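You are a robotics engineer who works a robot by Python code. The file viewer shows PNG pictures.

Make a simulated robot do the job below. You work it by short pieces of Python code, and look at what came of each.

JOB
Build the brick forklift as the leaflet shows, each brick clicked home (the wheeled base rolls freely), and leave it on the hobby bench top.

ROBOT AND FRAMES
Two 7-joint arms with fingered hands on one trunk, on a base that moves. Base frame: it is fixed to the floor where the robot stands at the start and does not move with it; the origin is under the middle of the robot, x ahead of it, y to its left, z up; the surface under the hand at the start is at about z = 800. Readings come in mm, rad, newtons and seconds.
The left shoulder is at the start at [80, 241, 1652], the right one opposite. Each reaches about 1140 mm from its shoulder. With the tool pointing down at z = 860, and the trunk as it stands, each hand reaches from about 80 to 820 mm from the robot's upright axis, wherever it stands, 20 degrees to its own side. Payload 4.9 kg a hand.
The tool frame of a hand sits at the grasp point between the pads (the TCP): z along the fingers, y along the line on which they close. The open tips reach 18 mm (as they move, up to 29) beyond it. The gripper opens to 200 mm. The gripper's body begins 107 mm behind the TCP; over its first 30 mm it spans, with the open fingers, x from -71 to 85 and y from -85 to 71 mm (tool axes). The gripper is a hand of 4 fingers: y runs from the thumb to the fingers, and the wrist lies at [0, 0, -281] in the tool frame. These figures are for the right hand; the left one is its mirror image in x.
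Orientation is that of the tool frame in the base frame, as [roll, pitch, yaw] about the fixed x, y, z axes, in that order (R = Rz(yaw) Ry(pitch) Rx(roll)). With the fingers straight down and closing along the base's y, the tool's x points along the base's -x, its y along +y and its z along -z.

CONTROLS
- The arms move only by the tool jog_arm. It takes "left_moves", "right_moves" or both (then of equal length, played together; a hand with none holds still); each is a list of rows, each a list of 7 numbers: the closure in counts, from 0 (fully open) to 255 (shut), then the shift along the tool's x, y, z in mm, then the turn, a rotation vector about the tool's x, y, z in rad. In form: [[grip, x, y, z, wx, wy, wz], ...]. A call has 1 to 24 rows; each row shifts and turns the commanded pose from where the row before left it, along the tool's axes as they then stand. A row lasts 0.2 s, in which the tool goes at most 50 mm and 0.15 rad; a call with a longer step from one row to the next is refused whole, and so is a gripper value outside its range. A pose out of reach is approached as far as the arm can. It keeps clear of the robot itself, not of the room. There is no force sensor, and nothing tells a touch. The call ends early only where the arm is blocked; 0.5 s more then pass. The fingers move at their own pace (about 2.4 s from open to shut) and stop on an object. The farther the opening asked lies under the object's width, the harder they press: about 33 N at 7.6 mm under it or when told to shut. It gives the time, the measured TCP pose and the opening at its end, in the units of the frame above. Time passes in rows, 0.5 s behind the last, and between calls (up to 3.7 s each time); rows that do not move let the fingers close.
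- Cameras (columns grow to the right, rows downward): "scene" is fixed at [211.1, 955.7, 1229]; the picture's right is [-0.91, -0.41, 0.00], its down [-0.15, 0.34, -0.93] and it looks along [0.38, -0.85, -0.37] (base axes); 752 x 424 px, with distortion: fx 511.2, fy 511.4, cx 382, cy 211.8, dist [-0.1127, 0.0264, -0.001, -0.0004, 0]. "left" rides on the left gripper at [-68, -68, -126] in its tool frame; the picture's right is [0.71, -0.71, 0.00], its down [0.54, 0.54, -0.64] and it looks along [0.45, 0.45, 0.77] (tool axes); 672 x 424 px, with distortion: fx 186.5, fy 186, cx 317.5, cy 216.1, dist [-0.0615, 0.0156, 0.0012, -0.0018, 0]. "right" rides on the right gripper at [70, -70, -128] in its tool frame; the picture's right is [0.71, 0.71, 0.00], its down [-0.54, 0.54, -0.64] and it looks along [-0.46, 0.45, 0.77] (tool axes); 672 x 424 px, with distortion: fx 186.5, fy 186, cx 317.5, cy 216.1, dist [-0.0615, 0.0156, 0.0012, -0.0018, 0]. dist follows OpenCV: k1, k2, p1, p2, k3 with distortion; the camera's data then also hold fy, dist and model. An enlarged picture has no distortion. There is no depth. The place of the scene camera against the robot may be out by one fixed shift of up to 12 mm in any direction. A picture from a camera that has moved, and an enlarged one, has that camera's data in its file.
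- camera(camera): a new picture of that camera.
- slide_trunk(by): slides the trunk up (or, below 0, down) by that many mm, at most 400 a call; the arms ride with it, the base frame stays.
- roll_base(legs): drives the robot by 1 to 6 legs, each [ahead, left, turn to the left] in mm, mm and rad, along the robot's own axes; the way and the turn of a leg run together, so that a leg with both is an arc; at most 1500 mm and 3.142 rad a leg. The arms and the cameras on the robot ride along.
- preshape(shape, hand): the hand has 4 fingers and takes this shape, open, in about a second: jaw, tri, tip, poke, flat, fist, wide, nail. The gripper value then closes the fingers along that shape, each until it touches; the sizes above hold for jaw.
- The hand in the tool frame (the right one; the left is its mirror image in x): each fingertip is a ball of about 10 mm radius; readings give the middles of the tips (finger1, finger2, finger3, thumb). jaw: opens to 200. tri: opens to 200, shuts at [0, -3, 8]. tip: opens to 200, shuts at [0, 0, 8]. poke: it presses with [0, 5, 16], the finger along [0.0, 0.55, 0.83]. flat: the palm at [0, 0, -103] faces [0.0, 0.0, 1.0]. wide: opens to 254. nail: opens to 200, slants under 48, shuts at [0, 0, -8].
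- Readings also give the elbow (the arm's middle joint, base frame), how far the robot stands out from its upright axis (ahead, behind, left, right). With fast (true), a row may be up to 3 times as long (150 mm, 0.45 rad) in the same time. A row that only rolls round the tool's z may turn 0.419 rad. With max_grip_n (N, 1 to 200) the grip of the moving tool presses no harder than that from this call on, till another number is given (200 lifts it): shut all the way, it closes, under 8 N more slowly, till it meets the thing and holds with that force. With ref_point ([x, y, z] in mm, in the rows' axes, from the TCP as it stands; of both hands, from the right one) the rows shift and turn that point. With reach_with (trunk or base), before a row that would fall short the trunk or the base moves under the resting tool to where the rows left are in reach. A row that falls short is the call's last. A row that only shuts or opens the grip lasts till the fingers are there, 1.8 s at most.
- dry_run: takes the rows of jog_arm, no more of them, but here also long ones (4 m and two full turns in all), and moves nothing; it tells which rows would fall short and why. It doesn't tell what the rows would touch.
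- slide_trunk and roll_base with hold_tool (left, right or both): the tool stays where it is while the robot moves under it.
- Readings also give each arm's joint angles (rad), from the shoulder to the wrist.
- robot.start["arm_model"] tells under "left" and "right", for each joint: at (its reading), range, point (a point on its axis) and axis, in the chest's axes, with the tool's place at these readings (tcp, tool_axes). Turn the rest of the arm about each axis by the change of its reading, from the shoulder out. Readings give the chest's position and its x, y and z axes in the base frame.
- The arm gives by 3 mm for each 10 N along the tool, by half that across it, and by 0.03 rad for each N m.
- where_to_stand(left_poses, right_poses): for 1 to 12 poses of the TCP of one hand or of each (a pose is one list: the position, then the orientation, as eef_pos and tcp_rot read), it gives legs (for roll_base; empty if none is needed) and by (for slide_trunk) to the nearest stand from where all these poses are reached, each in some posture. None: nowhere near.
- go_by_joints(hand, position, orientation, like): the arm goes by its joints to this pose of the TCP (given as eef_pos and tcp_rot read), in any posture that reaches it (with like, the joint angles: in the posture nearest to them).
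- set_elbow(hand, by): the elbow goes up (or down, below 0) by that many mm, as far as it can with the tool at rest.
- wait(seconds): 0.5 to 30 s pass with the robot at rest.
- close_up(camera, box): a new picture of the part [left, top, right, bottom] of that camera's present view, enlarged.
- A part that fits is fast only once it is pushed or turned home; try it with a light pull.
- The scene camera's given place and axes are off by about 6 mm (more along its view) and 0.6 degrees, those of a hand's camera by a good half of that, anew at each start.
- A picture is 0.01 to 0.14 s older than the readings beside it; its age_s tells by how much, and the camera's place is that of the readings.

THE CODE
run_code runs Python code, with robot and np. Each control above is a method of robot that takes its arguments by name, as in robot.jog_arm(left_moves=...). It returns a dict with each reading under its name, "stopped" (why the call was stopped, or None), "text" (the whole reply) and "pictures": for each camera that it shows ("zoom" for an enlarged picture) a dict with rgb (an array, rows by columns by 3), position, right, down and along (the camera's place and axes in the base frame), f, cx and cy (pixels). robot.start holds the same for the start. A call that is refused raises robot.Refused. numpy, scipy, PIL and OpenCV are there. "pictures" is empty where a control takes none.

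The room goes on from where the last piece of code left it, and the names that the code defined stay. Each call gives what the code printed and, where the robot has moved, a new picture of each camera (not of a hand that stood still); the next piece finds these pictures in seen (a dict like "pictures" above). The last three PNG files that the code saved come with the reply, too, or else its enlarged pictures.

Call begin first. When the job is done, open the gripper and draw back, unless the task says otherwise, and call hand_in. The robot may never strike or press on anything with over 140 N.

Request:
begin()

```text
The code runs in /workdir/runs/start0.
time: 0.0
left_eef_pos: [703.0, 268.7, 1125.3]
left_tcp_rot: [-3.141, -0.002, -3.141]
left_opening: 199.7
left_shape: jaw
left_fingertips: [[-109.6, 0.6, 7.0], [0.2, 110.0, 8.5], [110.0, -0.3, 8.1], [0.1, -110.0, 8.1]]
left_joint angles: [-0.098, 0.449, 0.195, 1.58, -0.093, -2.016, 1.452]
left_elbow: [308.8, 225.5, 1268.3]
right_eef_pos: [560.5, -172.8, 1020.4]
right_tcp_rot: [-3.141, -0.002, -3.14]
right_opening: 199.8
right_shape: jaw
right_fingertips: [[109.2, 0.5, 8.0], [0.2, 109.3, 8.2], [-108.6, -0.3, 8.1], [-0.5, -110.0, 7.8]]
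right_joint angles: [-0.304, 0.082, 0.173, 1.819, -0.016, -1.897, -1.443]
right_elbow: [154.5, -225.5, 1209.9]
trunk travel left (down, up): [-670.0, 170.0]
robot x, y, heading: [0.9, -0.8, 0.001]
stands out: [824.0, 300.0, 390.0, 339.0]
chest position: [7.0, 0.3, 1651.9]
chest axes: [[1.0, 0.0, -0.0039], [0.0, 1.0, -0.0002], [0.0039, 0.0002, 1.0]]
at 0 s; pictures: scene, right, left
```

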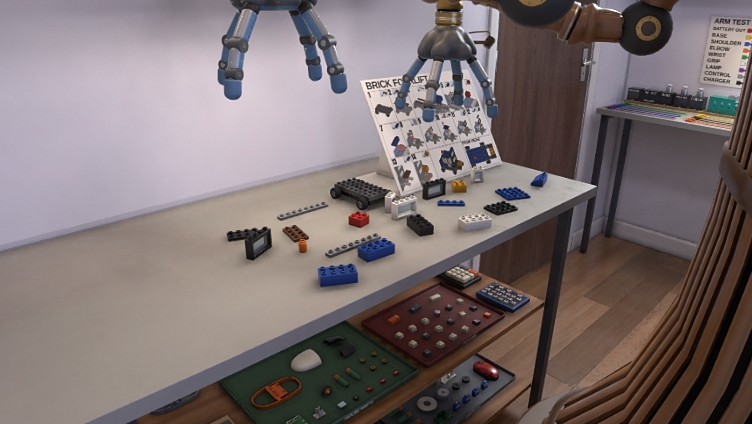

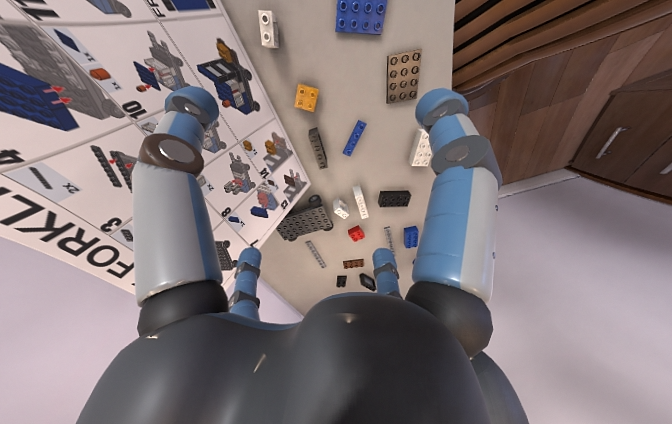

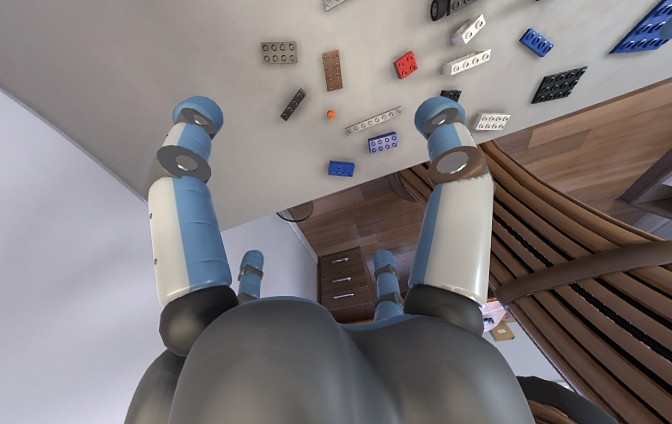

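```python
print(robot.start.keys())
print(robot.start['arm_model'])
for k,p in robot.start['pictures'].items():
    print(k,{a:b for a,b in p.items() if a!='rgb'})
r=robot.close_up(camera='scene',box=[350,65,510,205])
print(r['text'])
r=robot.close_up(camera='scene',box=[210,160,410,300])
r=robot.close_up(camera='scene',box=[370,140,570,280])
```

```text
dict_keys(['stopped', 'text', 'time', 'left_eef_pos', 'left_tcp_rot', 'left_opening', 'left_shape', 'left_fingertips', 'left_joint angles', 'left_elbow', 'right_eef_pos', 'right_tcp_rot', 'right_opening', 'right_shape', 'right_fingertips', 'right_joint angles', 'right_elbow', 'trunk travel left (down, up)', 'robot x, y, heading', 'stands out', 'chest position', 'chest axes', 'pictures', 'arm_model'])
{'left': {'at': [-0.09809, 0.4482, 0.19565, 1.58005, -0.0932, -2.01638, 1.45159], 'range': [[-1.8675, 1.8675], [-1.15192, 2.16421], [-2.56563, 2.56563], [0.03491, 2.56563], [-2.86234, 2.86234], [-2.00713, 2.00713], [-3.00197, 3.00197]], 'point': [[73.2, 240.6, 110.8], [73.6, 240.6, 0.5], [132.0, 234.9, -120.2], [305.2, 226.1, -384.1], [441.5, 238.6, -363.4], [692.2, 268.7, -240.8], [692.7, 268.7, -310.8]], 'axis': [[-0.0039, -0.0002, 1.0], [-0.0979, -0.9952, -0.0006], [-0.4348, 0.0422, 0.8995], [0.078, -0.9934, 0.0843], [-0.8931, -0.1072, -0.4369], [0.1189, -0.9929, 0.0006], [-0.0067, -0.0002, 1.0]], 'slides': [False, False, False, False, False, False, False], 'tcp': [694.1, 268.8, -521.5], 'tool_axes': [[-1.0, 0.0001, -0.0067], [0.0001, 1.0, 0.0002], [0.0067, 0.0002, -1.0]]}, 'right': {'at': [-0.30404, 0.08186, 0.17261, 1.81881, -0.01518, -1.89665, -1.44356], 'range': [[-1.8675, 1.8675], [-1.15192, 2.16421], [-2.56563, 2.56563], [0.03491, 2.56563], [-2.86234, 2.86234], [-2.00713, 2.00713], [-3.00197, 3.00197]], 'point': [[73.2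, -241.3, 110.7], [73.6, -241.3, 0.4], [84.6, -238.0, -133.3], [151.1, -224.8, -441.7], [288.3, -206.7, -437.7], [551.5, -172.9, -346.1], [551.9, -172.9, -416.1]], 'axis': [[0.0039, 0.0002, -1.0], [0.2994, -0.9541, 0.001], [0.0818, 0.0247, -0.9963], [0.1318, -0.9912, -0.0137], [0.9376, 0.1201, 0.3264], [0.1269, -0.9919, 0.0006], [0.0066, 0.0002, -1.0]], 'slides': [False, False, False, False, False, False, False], 'tcp': [553.3, -172.9, -626.8], 'tool_axes': [[-1.0, 0.0001, -0.0066], [0.0001, 1.0, 0.0002], [0.0066, 0.0002, -1.0]]}}
scene {'position': array([ 211.1,  955.7, 1229. ]), 'right': array([-0.911 , -0.4124,  0.    ]), 'down': array([-0.154 ,  0.3402, -0.9276]), 'along': array([ 0.3826, -0.8451, -0.3735]), 'f': 511.2, 'cx': 382.0, 'cy': 211.8, 'fy': 511.4, 'dist': array([-0.1127,  0.0264, -0.001 , -0.0004,  0.    ]), 'model': 'radial', 'age_s': 0.046}
right {'position': array([ 489.7, -242.2, 1150.1]), 'right': array([-7.085e-01,  7.058e-01,  5.000e-04]), 'down': array([0.5412, 0.5426, 0.6424]), 'along': array([ 0.453 ,  0.4554, -0.7664]), 'f': 186.5, 'cx': 317.5, 'cy': 216.1, 'fy': 186.0, 'dist': array([-0.0615,  0.0156,  0.0012, -0.0018,  0.    ]), 'model': 'radial', 'age_s': 0.016}
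left {'position': array([ 772.3,  201. , 1251.7]), 'right': array([-0.7064, -0.7078,  0.0014]), 'down': array([-0.5412,  0.5414,  0.6434]), 'along': array([-0.4561,  0.4539, -0.7655]), 'f': 186.5, 'cx': 317.5, 'cy': 216.1, 'fy': 186.0, 'dist': array([-0.0615,  0.0156,  0.0012, -0.0018,  0.    ]), 'model': 'radial', 'age_s': 0.038}
2.96 times; it has an f, cx and cy of its own
at 0 s; pictures: 002_zoom.png, 003_zoom.png, 004_zoom.png
```

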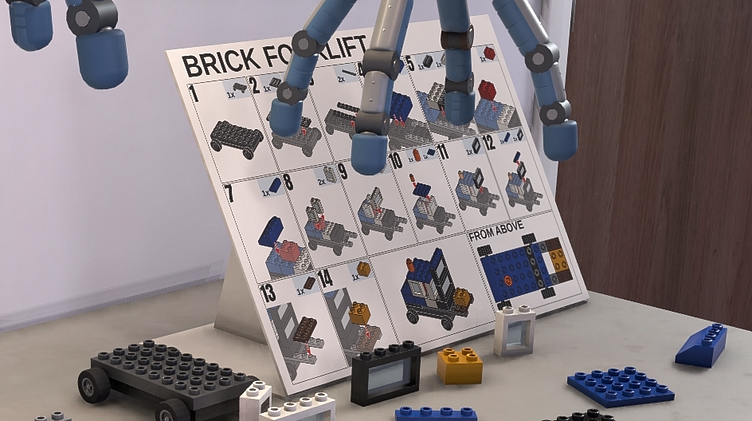

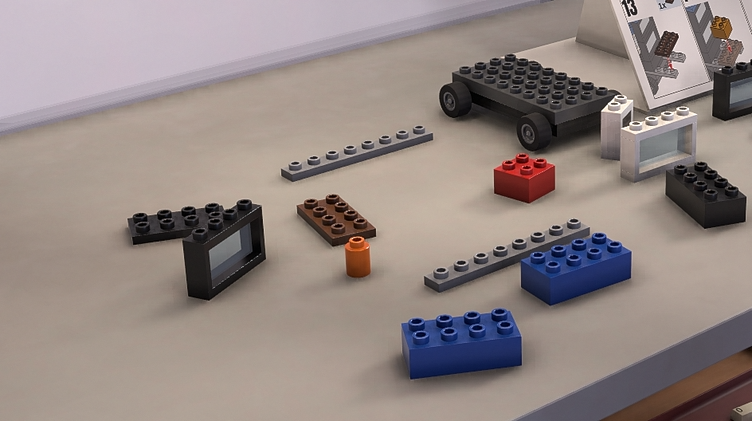

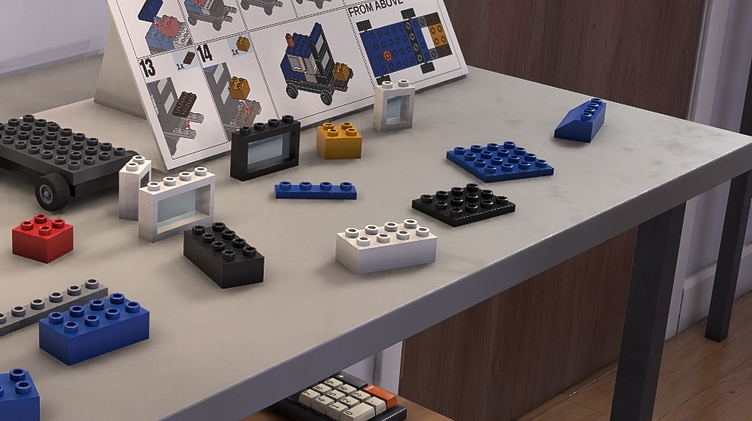

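```python
import cv2, os, time
from PIL import Image, ImageDraw
from scipy.spatial.transform import Rotation as Rot
np.set_printoptions(precision=2,suppress=True,linewidth=160)
def camK(p):
    return np.array([[p['f'],0,p['cx']],[0,p.get('fy',p['f']),p['cy']],[0,0,1.]])
def camD(p):
    d=p.get('dist',None)
    return np.zeros(5) if d is None else np.array(d,float)
def camR(p): return np.array([p['right'],p['down'],p['along']],float)
def ray(p,uv):
    n=cv2.undistortPointsIter(np.array([[uv]],float),camK(p),camD(p),None,None,(cv2.TERM_CRITERIA_COUNT|cv2.TERM_CRITERIA_EPS,100,1e-9))[0,0]
    d=camR(p).T@np.array([n[0],n[1],1]); return np.array(p['position'],float),d/np.linalg.norm(d)
def onz(p,uv,z):
    o,d=ray(p,uv); return o+d*(z-o[2])/d[2]
def proj(p,X):
    X=np.atleast_2d(np.array(X,float)); c=(X-p['position'])@camR(p).T
    u,_=cv2.projectPoints(c,np.zeros(3),np.zeros(3),camK(p),camD(p)); return u[:,0,:]
def tri(*obs):
    A=np.zeros((3,3));b=np.zeros(3)
    for p,uv in obs:
        o,d=ray(p,uv);M=np.eye(3)-np.outer(d,d);A+=M;b+=M@o
    X=np.linalg.solve(A,b)
    return X,[np.linalg.norm(np.cross(X-ray(p,uv)[0],ray(p,uv)[1])) for p,uv in obs]
S0=robot.start['pictures']
print(r['pictures']['zoom'].keys())
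print('red',tri((S0['scene'],(358,215)),(S0['right'],(356,233)),(S0['left'],(405,64))))
print('orange',tri((S0['scene'],(303,241)),(S0['left'],(331,115))))
print('yellow',tri((S0['scene'],(460,183)),(S0['right'],(306,97))))
for n,uv in dict(l1=(401,194),l2=(501,165),c1=(598,185),c2=(85,423),c3=(0,250),c4=(380,157),base=(360,200)).items():
    print(n,onz(S0['scene'],uv,800))
print(os.listdir('.'))
```

```text
dict_keys(['position', 'right', 'down', 'along', 'f', 'cx', 'cy', 'age_s', 'rgb'])
red (array([661.83,  74.82, 816.28]), [np.float64(7.620149419218083), np.float64(7.517264857399934), np.float64(6.422681581148796)])
orange (array([694.3 , 239.58, 828.22]), [np.float64(0.8153074024674265), np.float64(0.815307402467449)])
yellow (array([ 530.58, -226.66,  819.52]), [np.float64(1.5739612031364367), np.float64(1.5739612031364019)])
l1 [ 656.3  -141.01  800.  ]
l2 [ 483.91 -493.5   800.  ]
c1 [ 208.07 -422.72  800.  ]
c2 [692.76 712.4  800.  ]
c3 [1259.69  486.55  800.  ]
c4 [ 841.57 -422.05  800.  ]
base [729.38 -61.93 800.  ]
['now.json', '.link', '.new', '.mark', '.shown', 'printed.txt', 'pics']
at 0 s; pictures: none, as the robot has not moved
```

```python
ST=dict(robot.start)
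GR={'left':0,'right':0}
def upd(r):
    global ST
    for k,v in r.items():
        if k not in('pictures','text'): ST[k]=v
    return r
def pose(h):
    return np.array(ST[h+'_eef_pos'],float),Rot.from_euler('xyz',ST[h+'_tcp_rot']).as_matrix()
def Rz(a): return Rot.from_euler('z',a).as_matrix()
RD=np.diag([-1.,1,-1])
def Rdown(deg): return Rz(np.radians(deg))@RD
def mkrows(p0,R0,p1,R1,g,step=40,astep=0.12,n=None):
    rv=Rot.from_matrix(R0.T@R1).as_rotvec()
    if n is None: n=int(max(1,np.ceil(np.linalg.norm(p1-p0)/step),np.ceil(np.linalg.norm(rv)/astep)))
    rows=[];R=R0.copy();dR=Rot.from_rotvec(rv/n).as_matrix()
    for i in range(n):
        rows.append([g]+list(R.T@(p1-p0)/n)+list(rv/n));R=R@dR
    return [[float(x) for x in r] for r in rows]
def jog(h,rows,**kw):
    r=None
    for i in range(0,len(rows),24):
        r=upd(robot.jog_arm(**{h+'_moves':rows[i:i+24]},**kw))
        if r['stopped']: print('STOPPED',r['stopped']);break
    GR[h]=rows[-1][0]
    return r
def goto(h,p1,R1=None,g=None,step=40,astep=0.12,**kw):
    p0,R0=pose(h)
    if R1 is None:R1=R0
    if g is None:g=GR[h]
    return jog(h,mkrows(p0,R0,np.array(p1,float),R1,g,step,astep),**kw)
def show(h):
    p,R=pose(h);print(h,p,np.degrees(Rot.from_matrix(R@RD.T).as_euler('xyz')),'open',ST[h+'_opening'],'q',np.array(ST[h+'_joint angles']),'t',ST['time'])
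print('leaflet BL',tri((S0['scene'],(401.5,194.5)),(S0['right'],(311,183))))
p0,R0=pose('right')
rows=mkrows(p0,R0,np.array([480,-260,1130.]),Rdown(-71),0)
print(robot.dry_run(right_moves=rows)['text'])
r=goto('right',[560,-173,1130]); print(r['text'])
r=goto('right',[480,-260,1130],Rdown(-71));show('right')
```

```text
leaflet BL (array([ 640.37, -111.93,  809.18]), [np.float64(2.9694133927791047), np.float64(2.9694133927791735)])
every row is in reach
right fingertips at the last pose, as now bent (base frame): [[444.0, -157.0, 1123.0], [582.0, -225.0, 1124.0], [515.0, -363.0, 1123.0], [375.0, -296.0, 1123.0]]
time: 6.2
left_eef_pos: [702.7, 270.2, 1125.0]
left_tcp_rot: [-3.139, -0.002, -3.141]
left_opening: 199.7
left_shape: jaw
left_fingertips: [[-109.6, 0.6, 7.0], [0.2, 110.0, 8.5], [110.0, -0.3, 8.1], [0.1, -110.0, 8.1]]
left_joint angles: [-0.098, 0.449, 0.195, 1.581, -0.093, -2.018, 1.452]
left_elbow: [308.8, 225.5, 1268.3]
right_eef_pos: [561.2, -175.2, 1131.5]
right_tcp_rot: [-3.139, -0.002, -3.14]
right_opening: 199.8
right_shape: jaw
right_fingertips: [[109.2, 0.5, 8.0], [0.2, 109.3, 8.2], [-108.6, -0.3, 8.1], [-0.5, -110.0, 7.8]]
right_joint angles: [-1.251, 0.89, 1.689, 1.997, -0.899, -1.747, -2.297]
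right_elbow: [225.4, 73.8, 1366.1]
right joints allow a turn about the tool's z of: [5.76, -0.873]
trunk travel left (down, up): [-670.0, 170.0]
robot x, y, heading: [0.9, -0.8, 0.001]
stands out: [823.0, 300.0, 391.0, 345.0]
chest position: [7.3, 2.2, 1653.6]
chest axes: [[1.0, 0.0, -0.004], [0.0, 1.0, -0.0011], [0.004, 0.0011, 1.0]]
right [ 478.9 -258.6 1129.3] [  0.21   0.23 -71.14] open 199.8 q [-1.17  1.08  1.96  2.21 -0.95 -1.59 -1.46] t 8.7
at 9 s; pictures: scene, right
```

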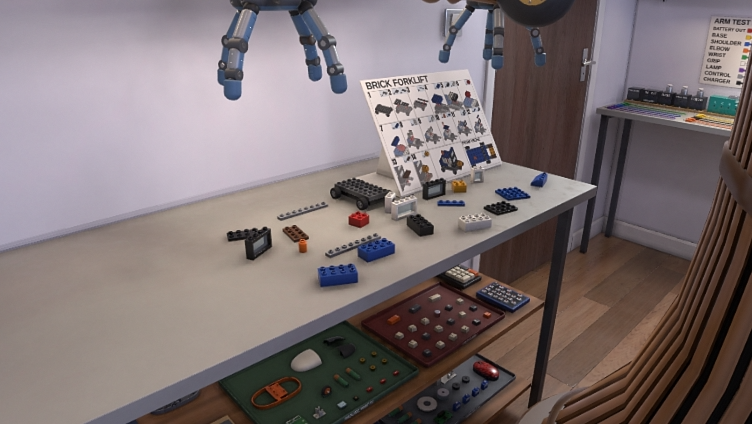

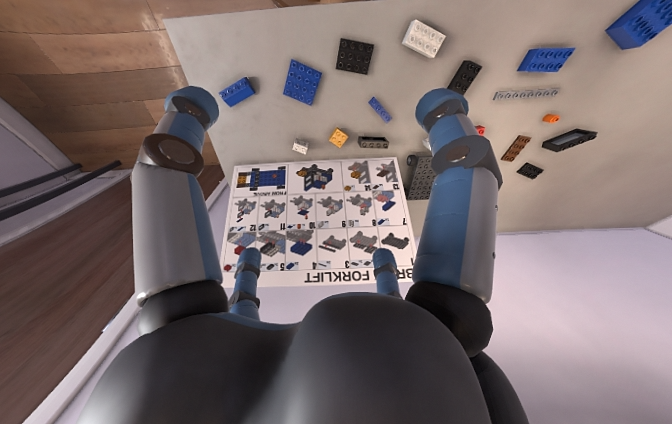

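```python
def zoom(cam,box):
    return robot.close_up(camera=cam,box=[int(round(b)) for b in box])['pictures']['zoom']
def save(name,img,scale=1,rot=False):
    im=Image.fromarray(np.ascontiguousarray(img))
    if rot: im=im.rotate(180)
    if scale!=1: im=im.resize((int(im.width*scale),int(im.height*scale)),Image.LANCZOS)
    im.save(name)
a=zoom('right',[220,150,420,290]);save('a.png',a['rgb'],2,True)
b=zoom('scene',[355,66,505,196]);save('b.png',b['rgb'],2)
print(a['rgb'].shape,a['f'],b['f'])
```

```text
(422, 672, 3) 546.2 1627.6
at 9 s; pictures: a.png, b.png
```

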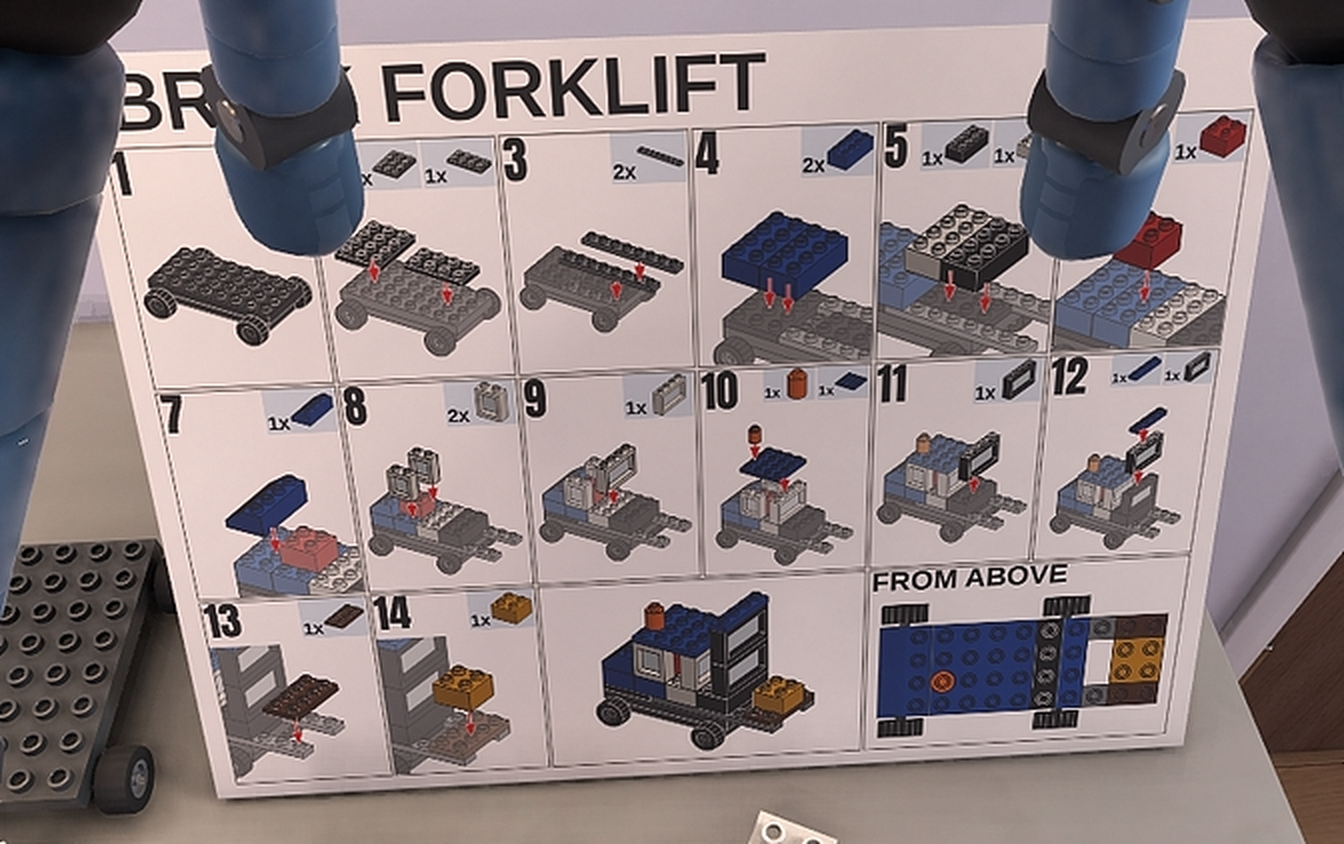

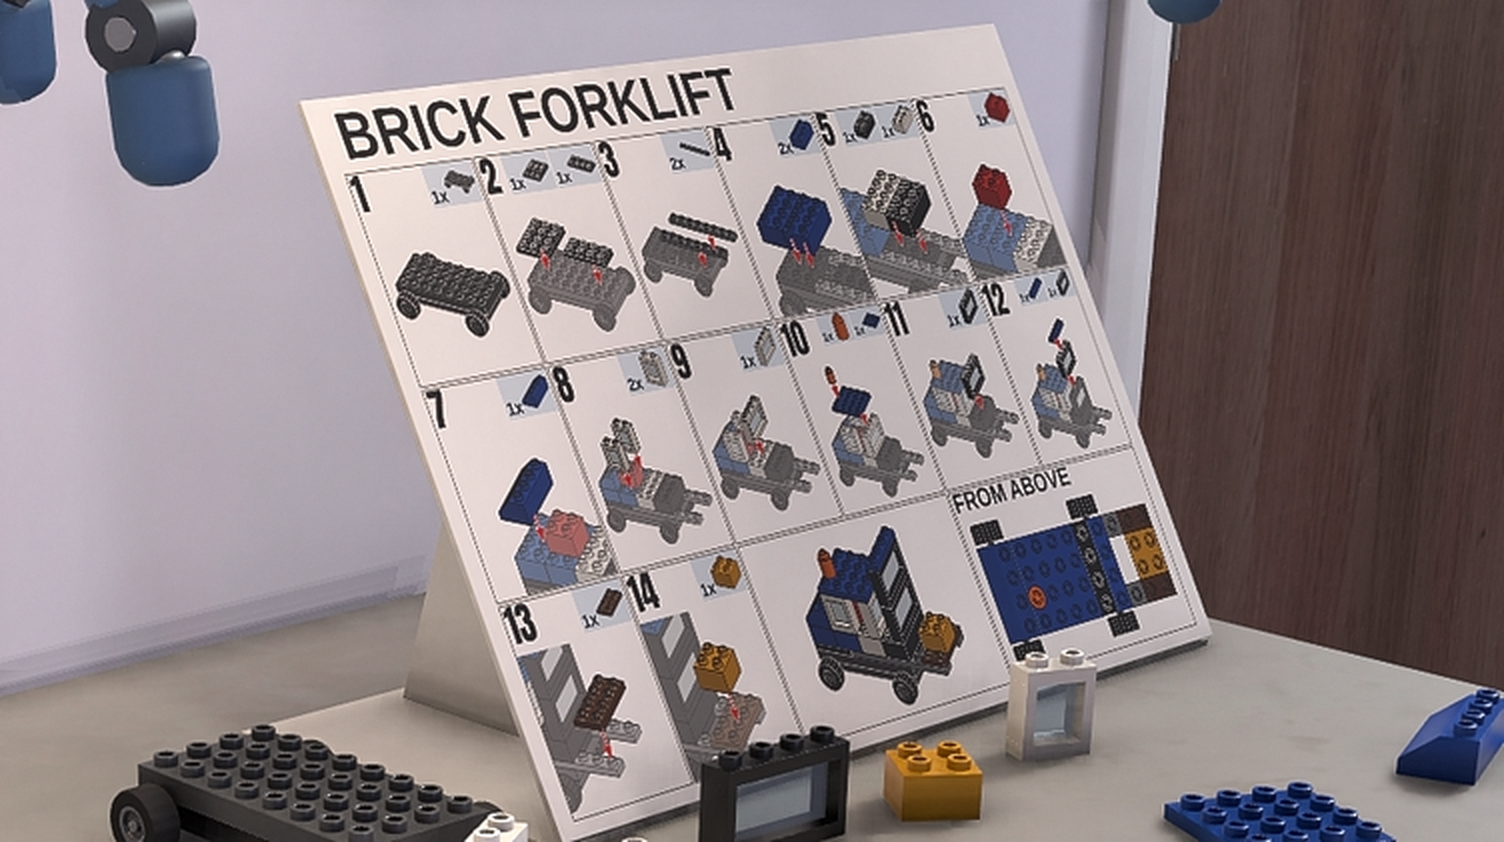

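```python
def ra(u,v): # from rotated 2x picture
    return ((1343-u-0.5)/2,(843-v-0.5)/2)
def rb(u,v): return ((u-0.5)/2,(v-0.5)/2)
BL,e=tri((a,ra(219,797)),(b,rb(566,842)));print(BL,e)
BR,e=tri((a,ra(1184,745)),(b,rb(1212,637)));print(BR,e)
TRi,e=tri((a,ra(1253,111)),(b,rb(1003,88)));print(TRi,e)
TLi,e=tri((a,ra(110,150)),(b,rb(345,175)));print(TLi,e)
z1=zoom('right',[228,158,340,200]);save('a.png',z1['rgb'],2,True)
z2=zoom('right',[225,188,325,232]);save('b.png',z2['rgb'],2,True)
z3=zoom('right',[310,184,410,228]);save('c.png',z3['rgb'],2,True)
print(z1['f'],z2['f'])
```

```text
[ 643.66 -114.86  804.89] [np.float64(0.5782236577272137), np.float64(0.5782236577273563)]
[ 481.52 -504.03  799.73] [np.float64(1.2670478014559556), np.float64(1.267047801455919)]
[ 608.7  -549.19 1034.05] [np.float64(0.36423949135457023), np.float64(0.36423949135451156)]
[ 763.68 -176.21 1036.65] [np.float64(0.37178177522889533), np.float64(0.3717817752287473)]
1102.2 1237.5
at 9 s; pictures: a.png, b.png, c.png
```

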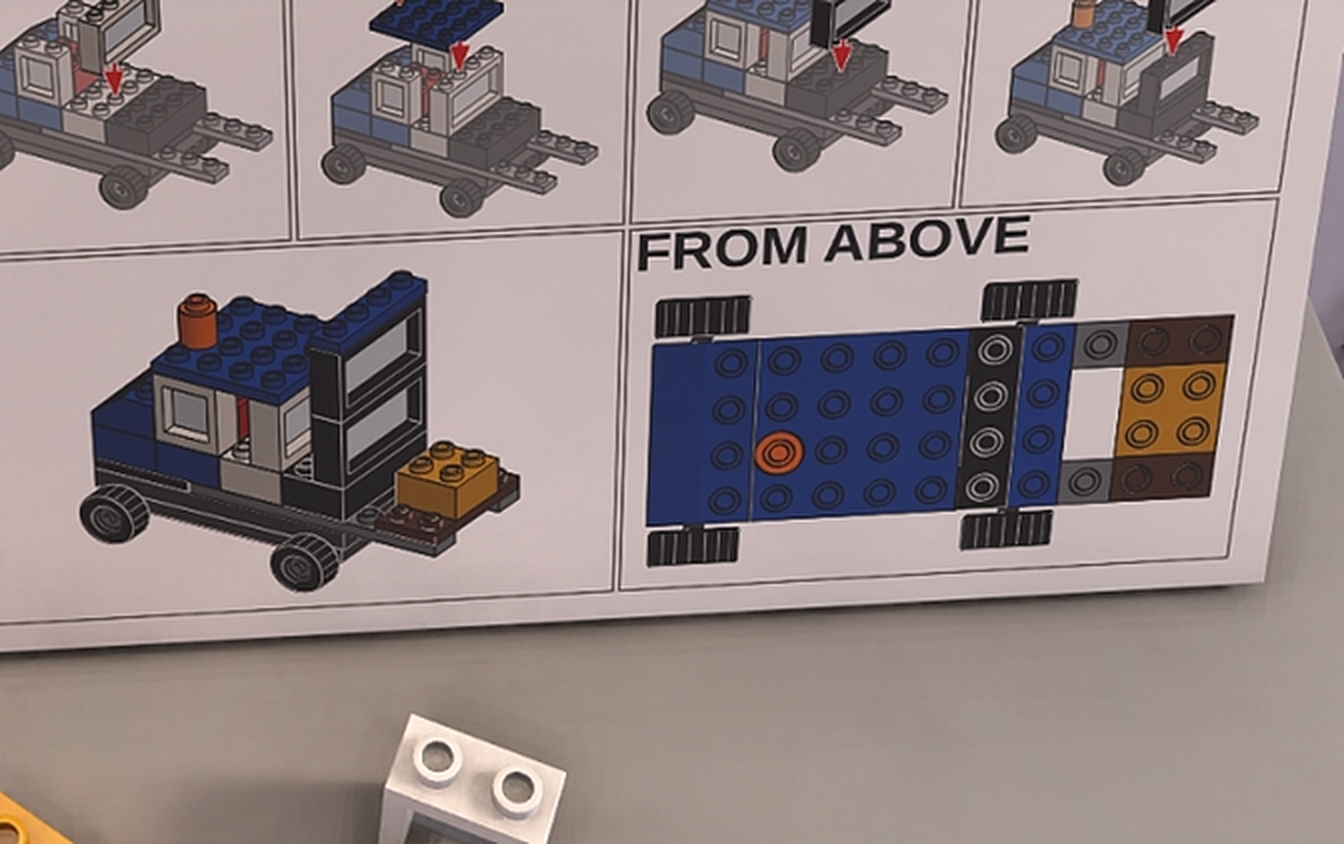

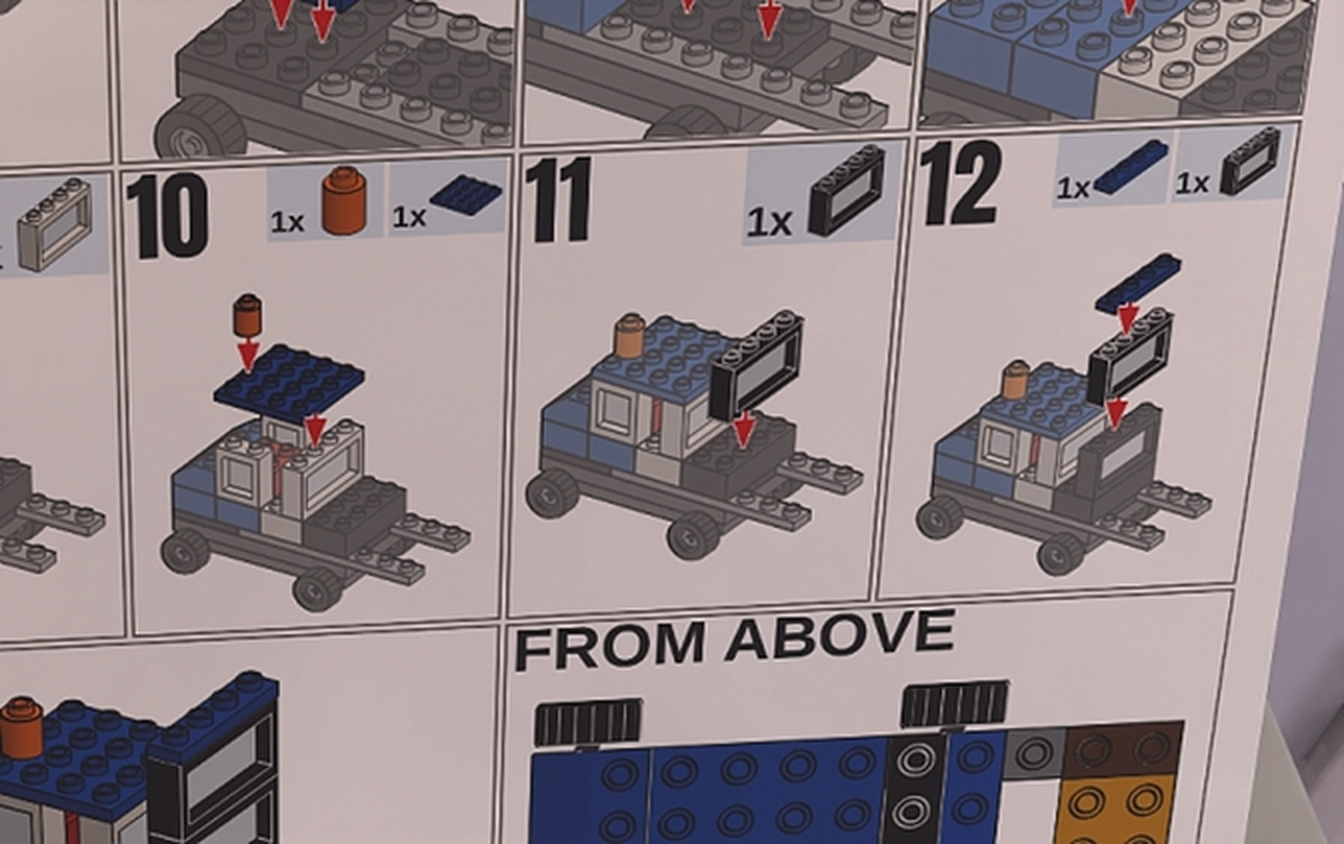

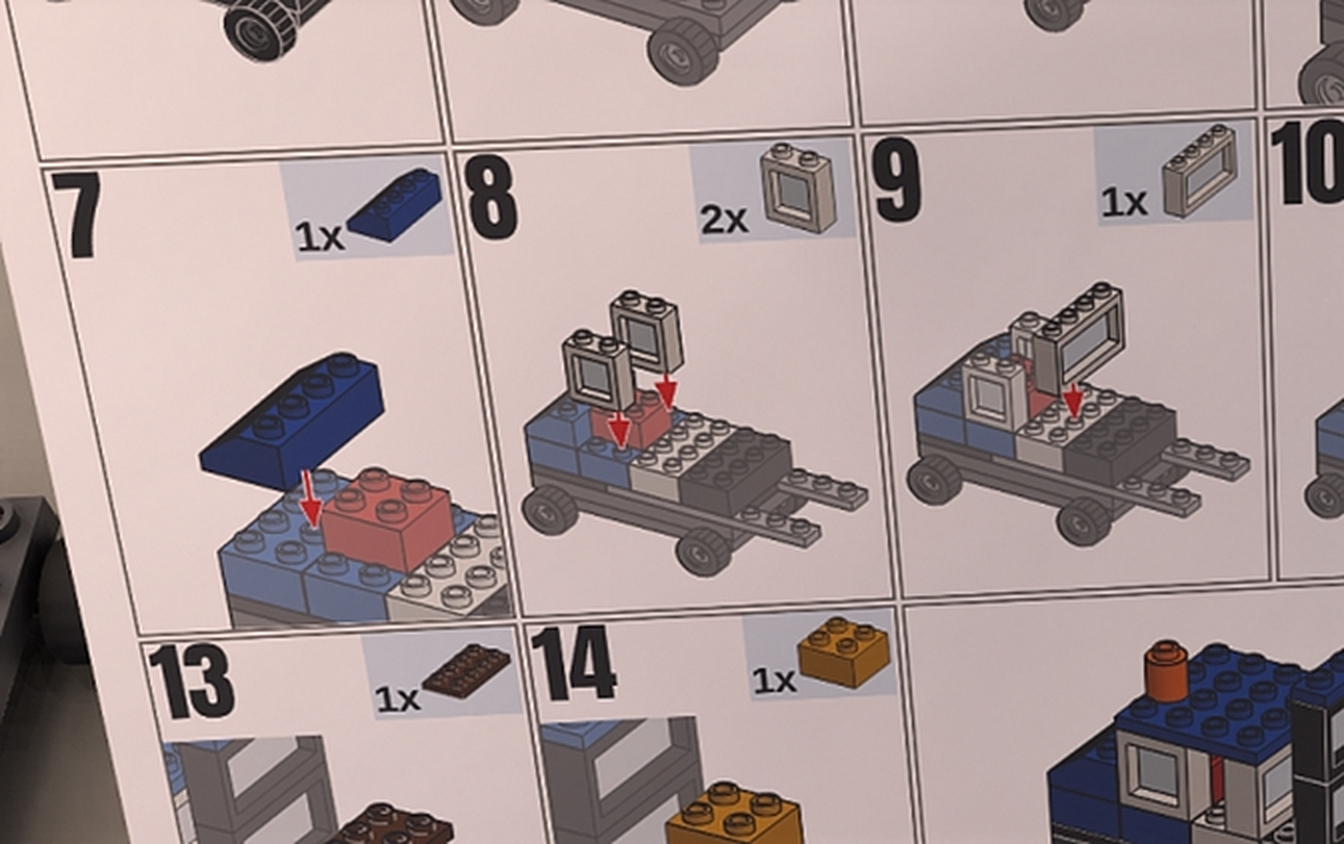

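```python
z1=zoom('right',[315,222,415,272]);save('a.png',z1['rgb'],2,True)
z2=zoom('right',[225,222,325,272]);save('b.png',z2['rgb'],2,True)
z3=zoom('right',[305,155,405,195]);save('c.png',z3['rgb'],2,True)
```

```text
at 9 s; pictures: a.png, b.png, c.png
```

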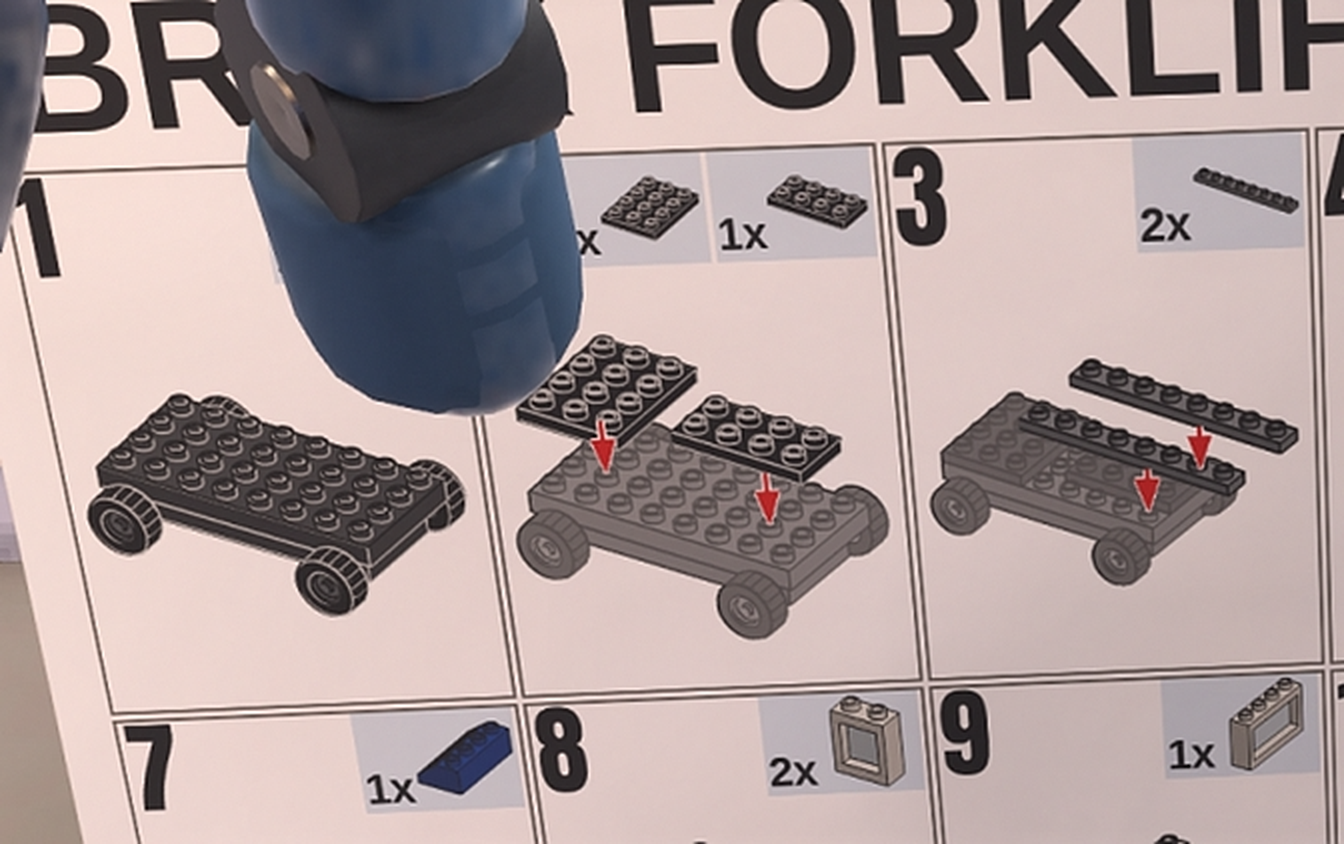

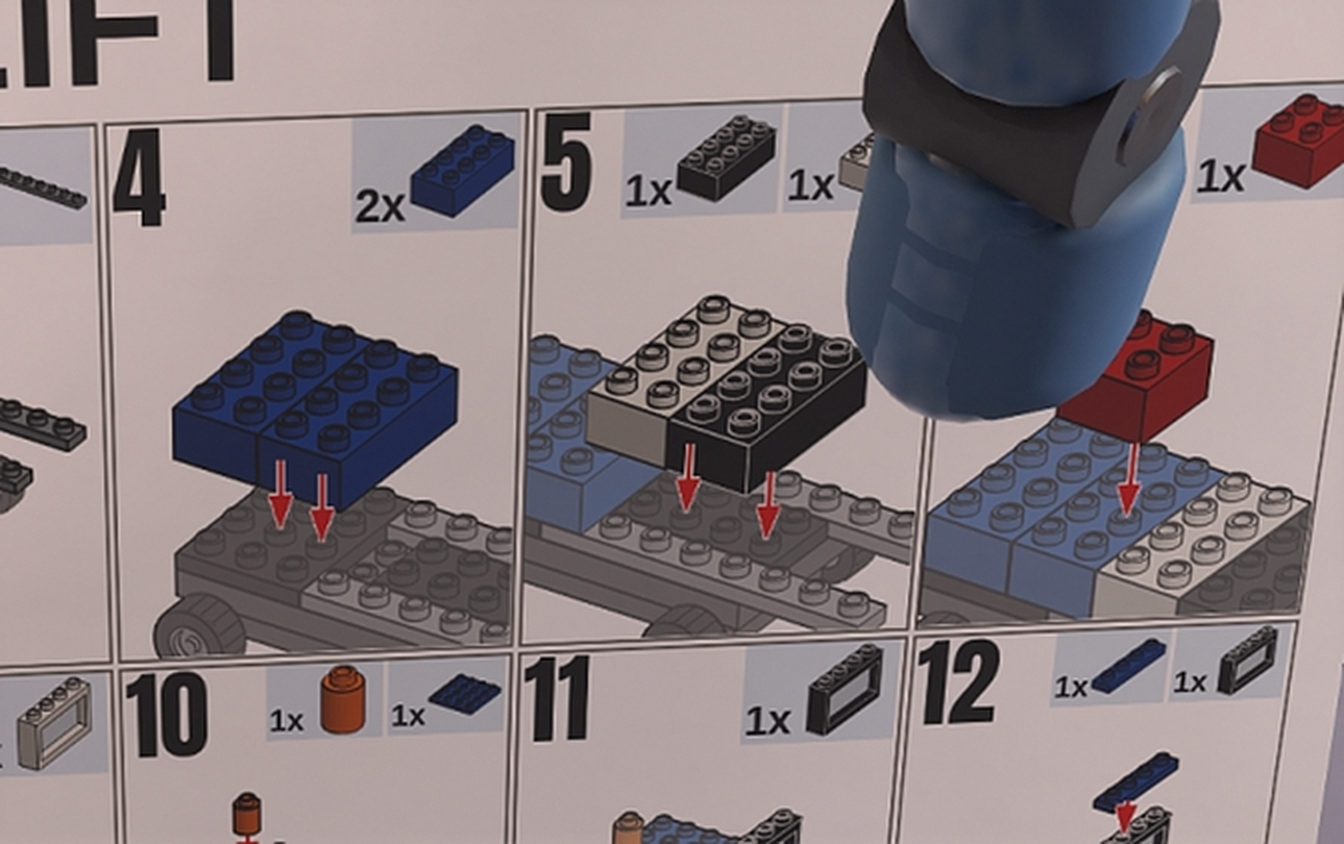

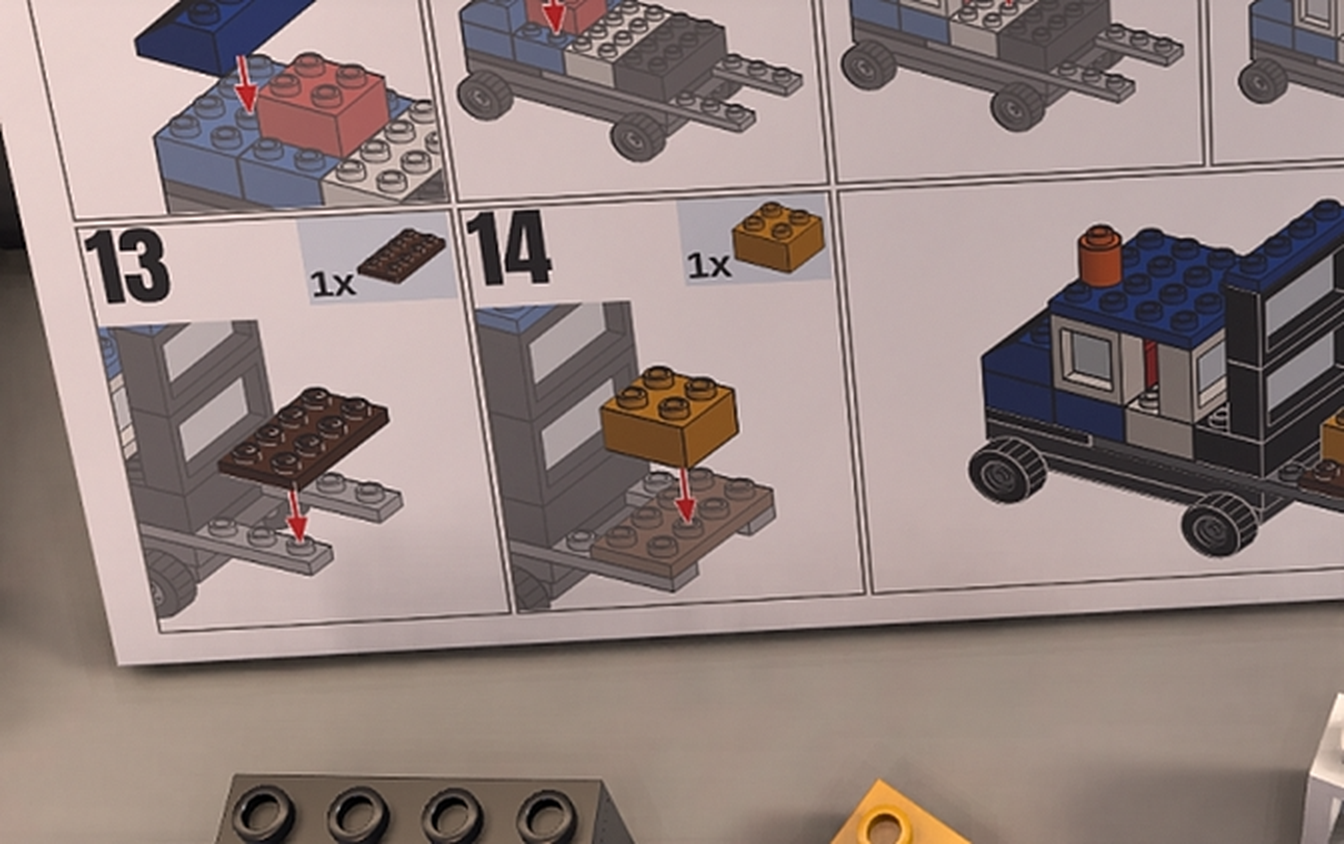

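```python
import datetime
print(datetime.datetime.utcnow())
r=goto('right',[600,-210,1165],Rdown(-71));show('right')
p=robot.camera(camera='right')['pictures']['right']
ex=(TRi-TLi); ey=((BL+BR)/2-(TLi+TRi)/2)
def panel(i,j,name):
    c=TLi+ex*(j+0.5)/6+ey*(i+0.5)/3*0.96
    uv=proj(p,c)[0];print(uv)
    z=zoom('right',[uv[0]-45,uv[1]-32,uv[0]+45,uv[1]+32]);save(name,z['rgb'],1.6,True)
panel(0,1,'a.png');panel(0,2,'b.png');panel(0,3,'c.png')
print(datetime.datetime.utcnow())
```

```text
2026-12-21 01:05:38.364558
right [ 597.4 -209.  1165.8] [ -0.02  -0.34 -70.91] open 199.8 q [-1.07  1.16  1.75  1.95 -1.13 -1.56 -1.25] t 10.1
[317.52 204.11]
[283.66 205.57]
[250.68 207.05]
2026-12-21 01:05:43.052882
at 10 s; pictures: scene, right, a.png, b.png, c.png
```

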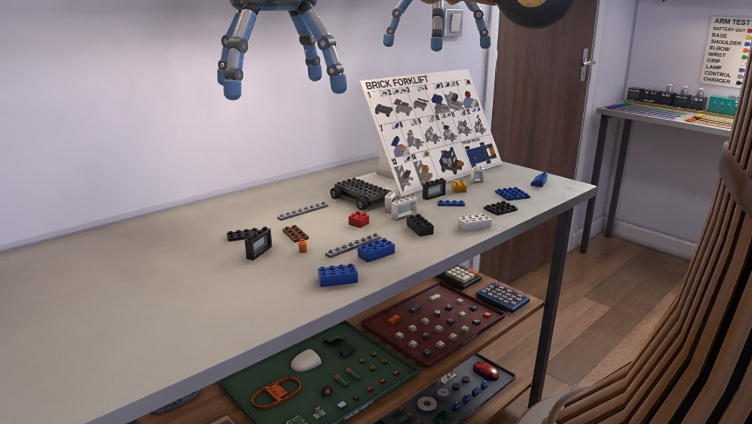

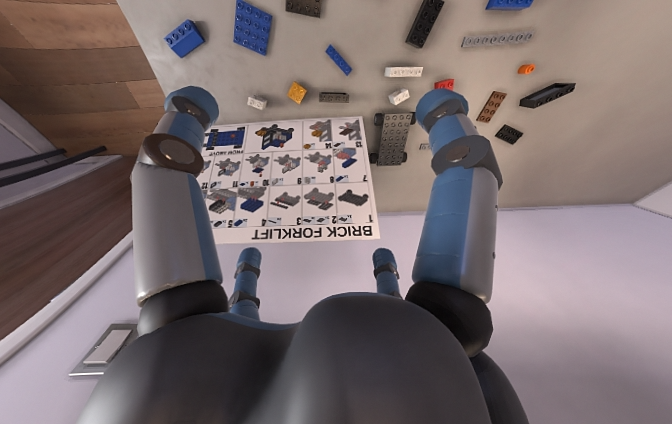

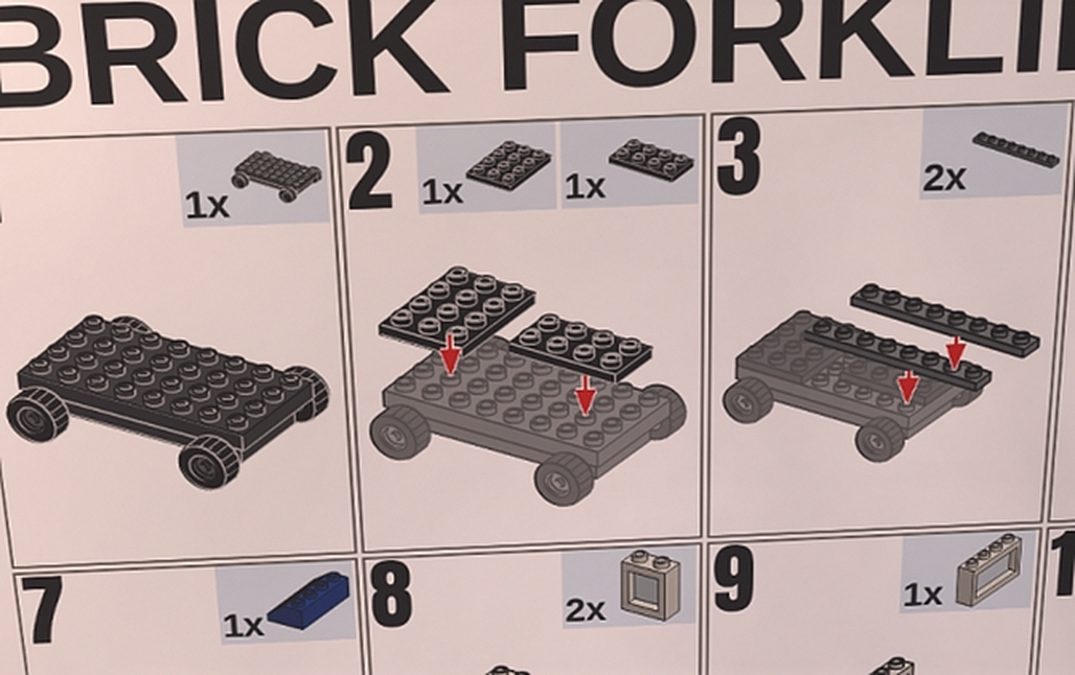

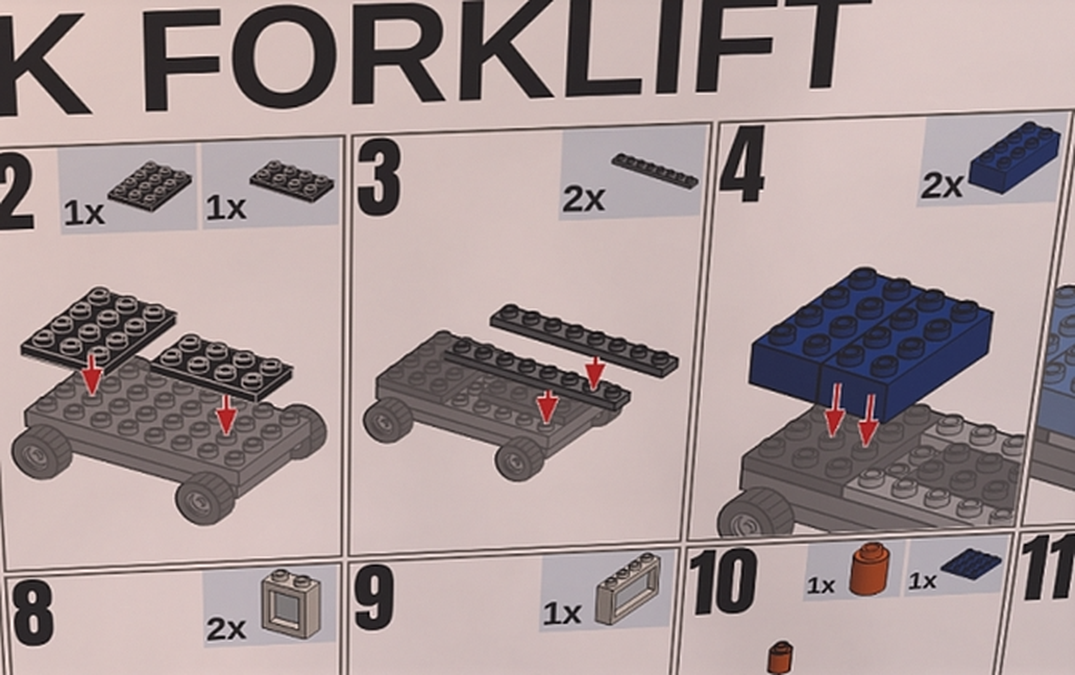

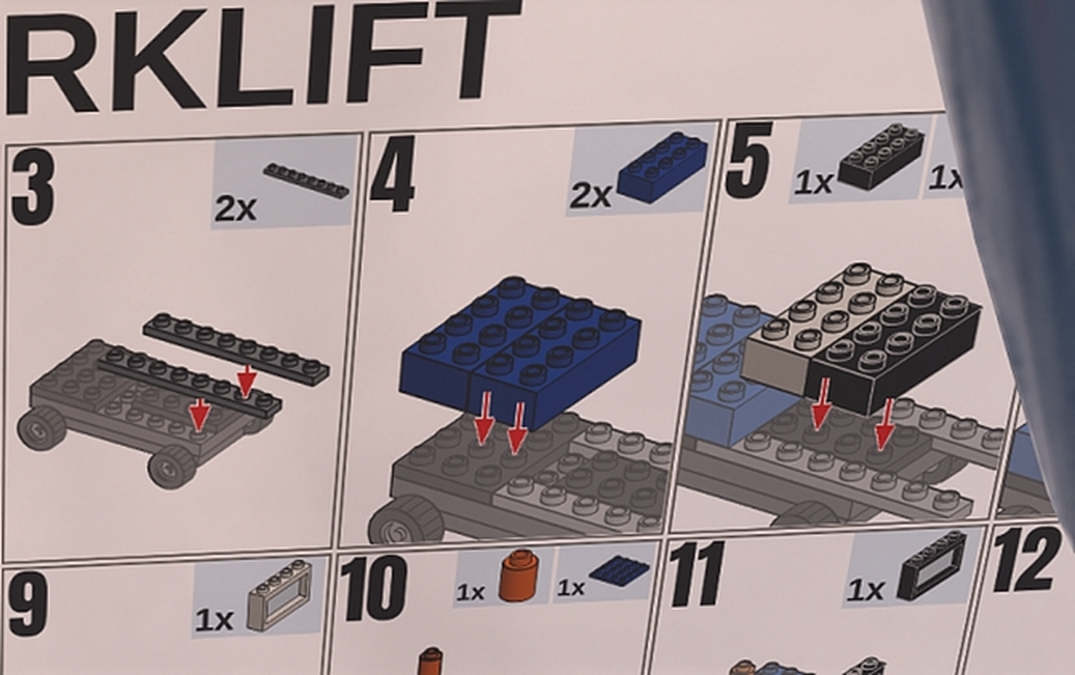

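```python
r=goto('right',[450,-300,1165],Rdown(-30));show('right')
r=goto('left',[620,300,1080]);show('left')
pics={}
for sh in ['tip','nail']:
    r=upd(robot.preshape(shape=sh,hand='left'));print(sh,ST['left_opening'],ST['left_fingertips'])
    for g in [128,170,190,210,230,255]:
        r=jog('left',[[g,0,0,0,0,0,0]]);print(g,ST['left_opening'],ST['left_fingertips'],ST['time'])
        if g==210:
            pics[sh]=(r['pictures']['left']['rgb'],zoom('scene',[190,0,440,140])['rgb'])
save('a.png',np.vstack([np.hstack([pics[s][0][:420],pics[s][1][:420]]) for s in pics]))
```

```text
right [ 452.4 -300.1 1164.3] [ -0.09   0.11 -30.  ] open 199.8 q [-1.12  0.99  1.89  2.31 -0.94 -1.75 -2.27] t 11.8
left [ 619.2  300.2 1080.9] [-0.03  0.11  0.03] open 199.7 q [-0.12  0.25  0.27  1.77 -0.07 -2.    1.4 ] t 13.5
tip 199.7 [[-143.2, 0.4, -10.4], [0.2, 110.0, 8.5], [143.5, 0.0, -11.1], [0.1, -110.0, 8.1]]
128 98.9 [[-145.7, 0.1, -13.7], [-1.0, 59.6, 8.1], [146.3, 0.0, -14.1], [-0.4, -59.0, 7.4]] 16.9
170 65.3 [[-145.5, 0.4, -12.9], [-0.2, 42.9, 7.6], [144.7, -0.1, -12.9], [0.8, -42.1, 8.0]] 18.4
190 52.1 [[-143.1, 0.5, -9.8], [-0.4, 34.8, 7.9], [146.0, 0.8, -13.0], [0.3, -35.0, 7.6]] 19.7
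210 33.3 [[-144.1, 0.2, -12.1], [0.5, 23.6, 5.9], [145.4, 0.1, -12.7], [0.3, -25.6, 7.1]] 21.2
Traceback (most recent call last):
  File "code8", line 10, in <module>
    pics[sh]=(r['pictures']['left']['rgb'],zoom('scene',[190,0,440,140])['rgb'])
              ~~~~~~~~~~~~~^^^^^^^^
KeyError: 'left'
at 21 s; pictures: scene, right, left
```

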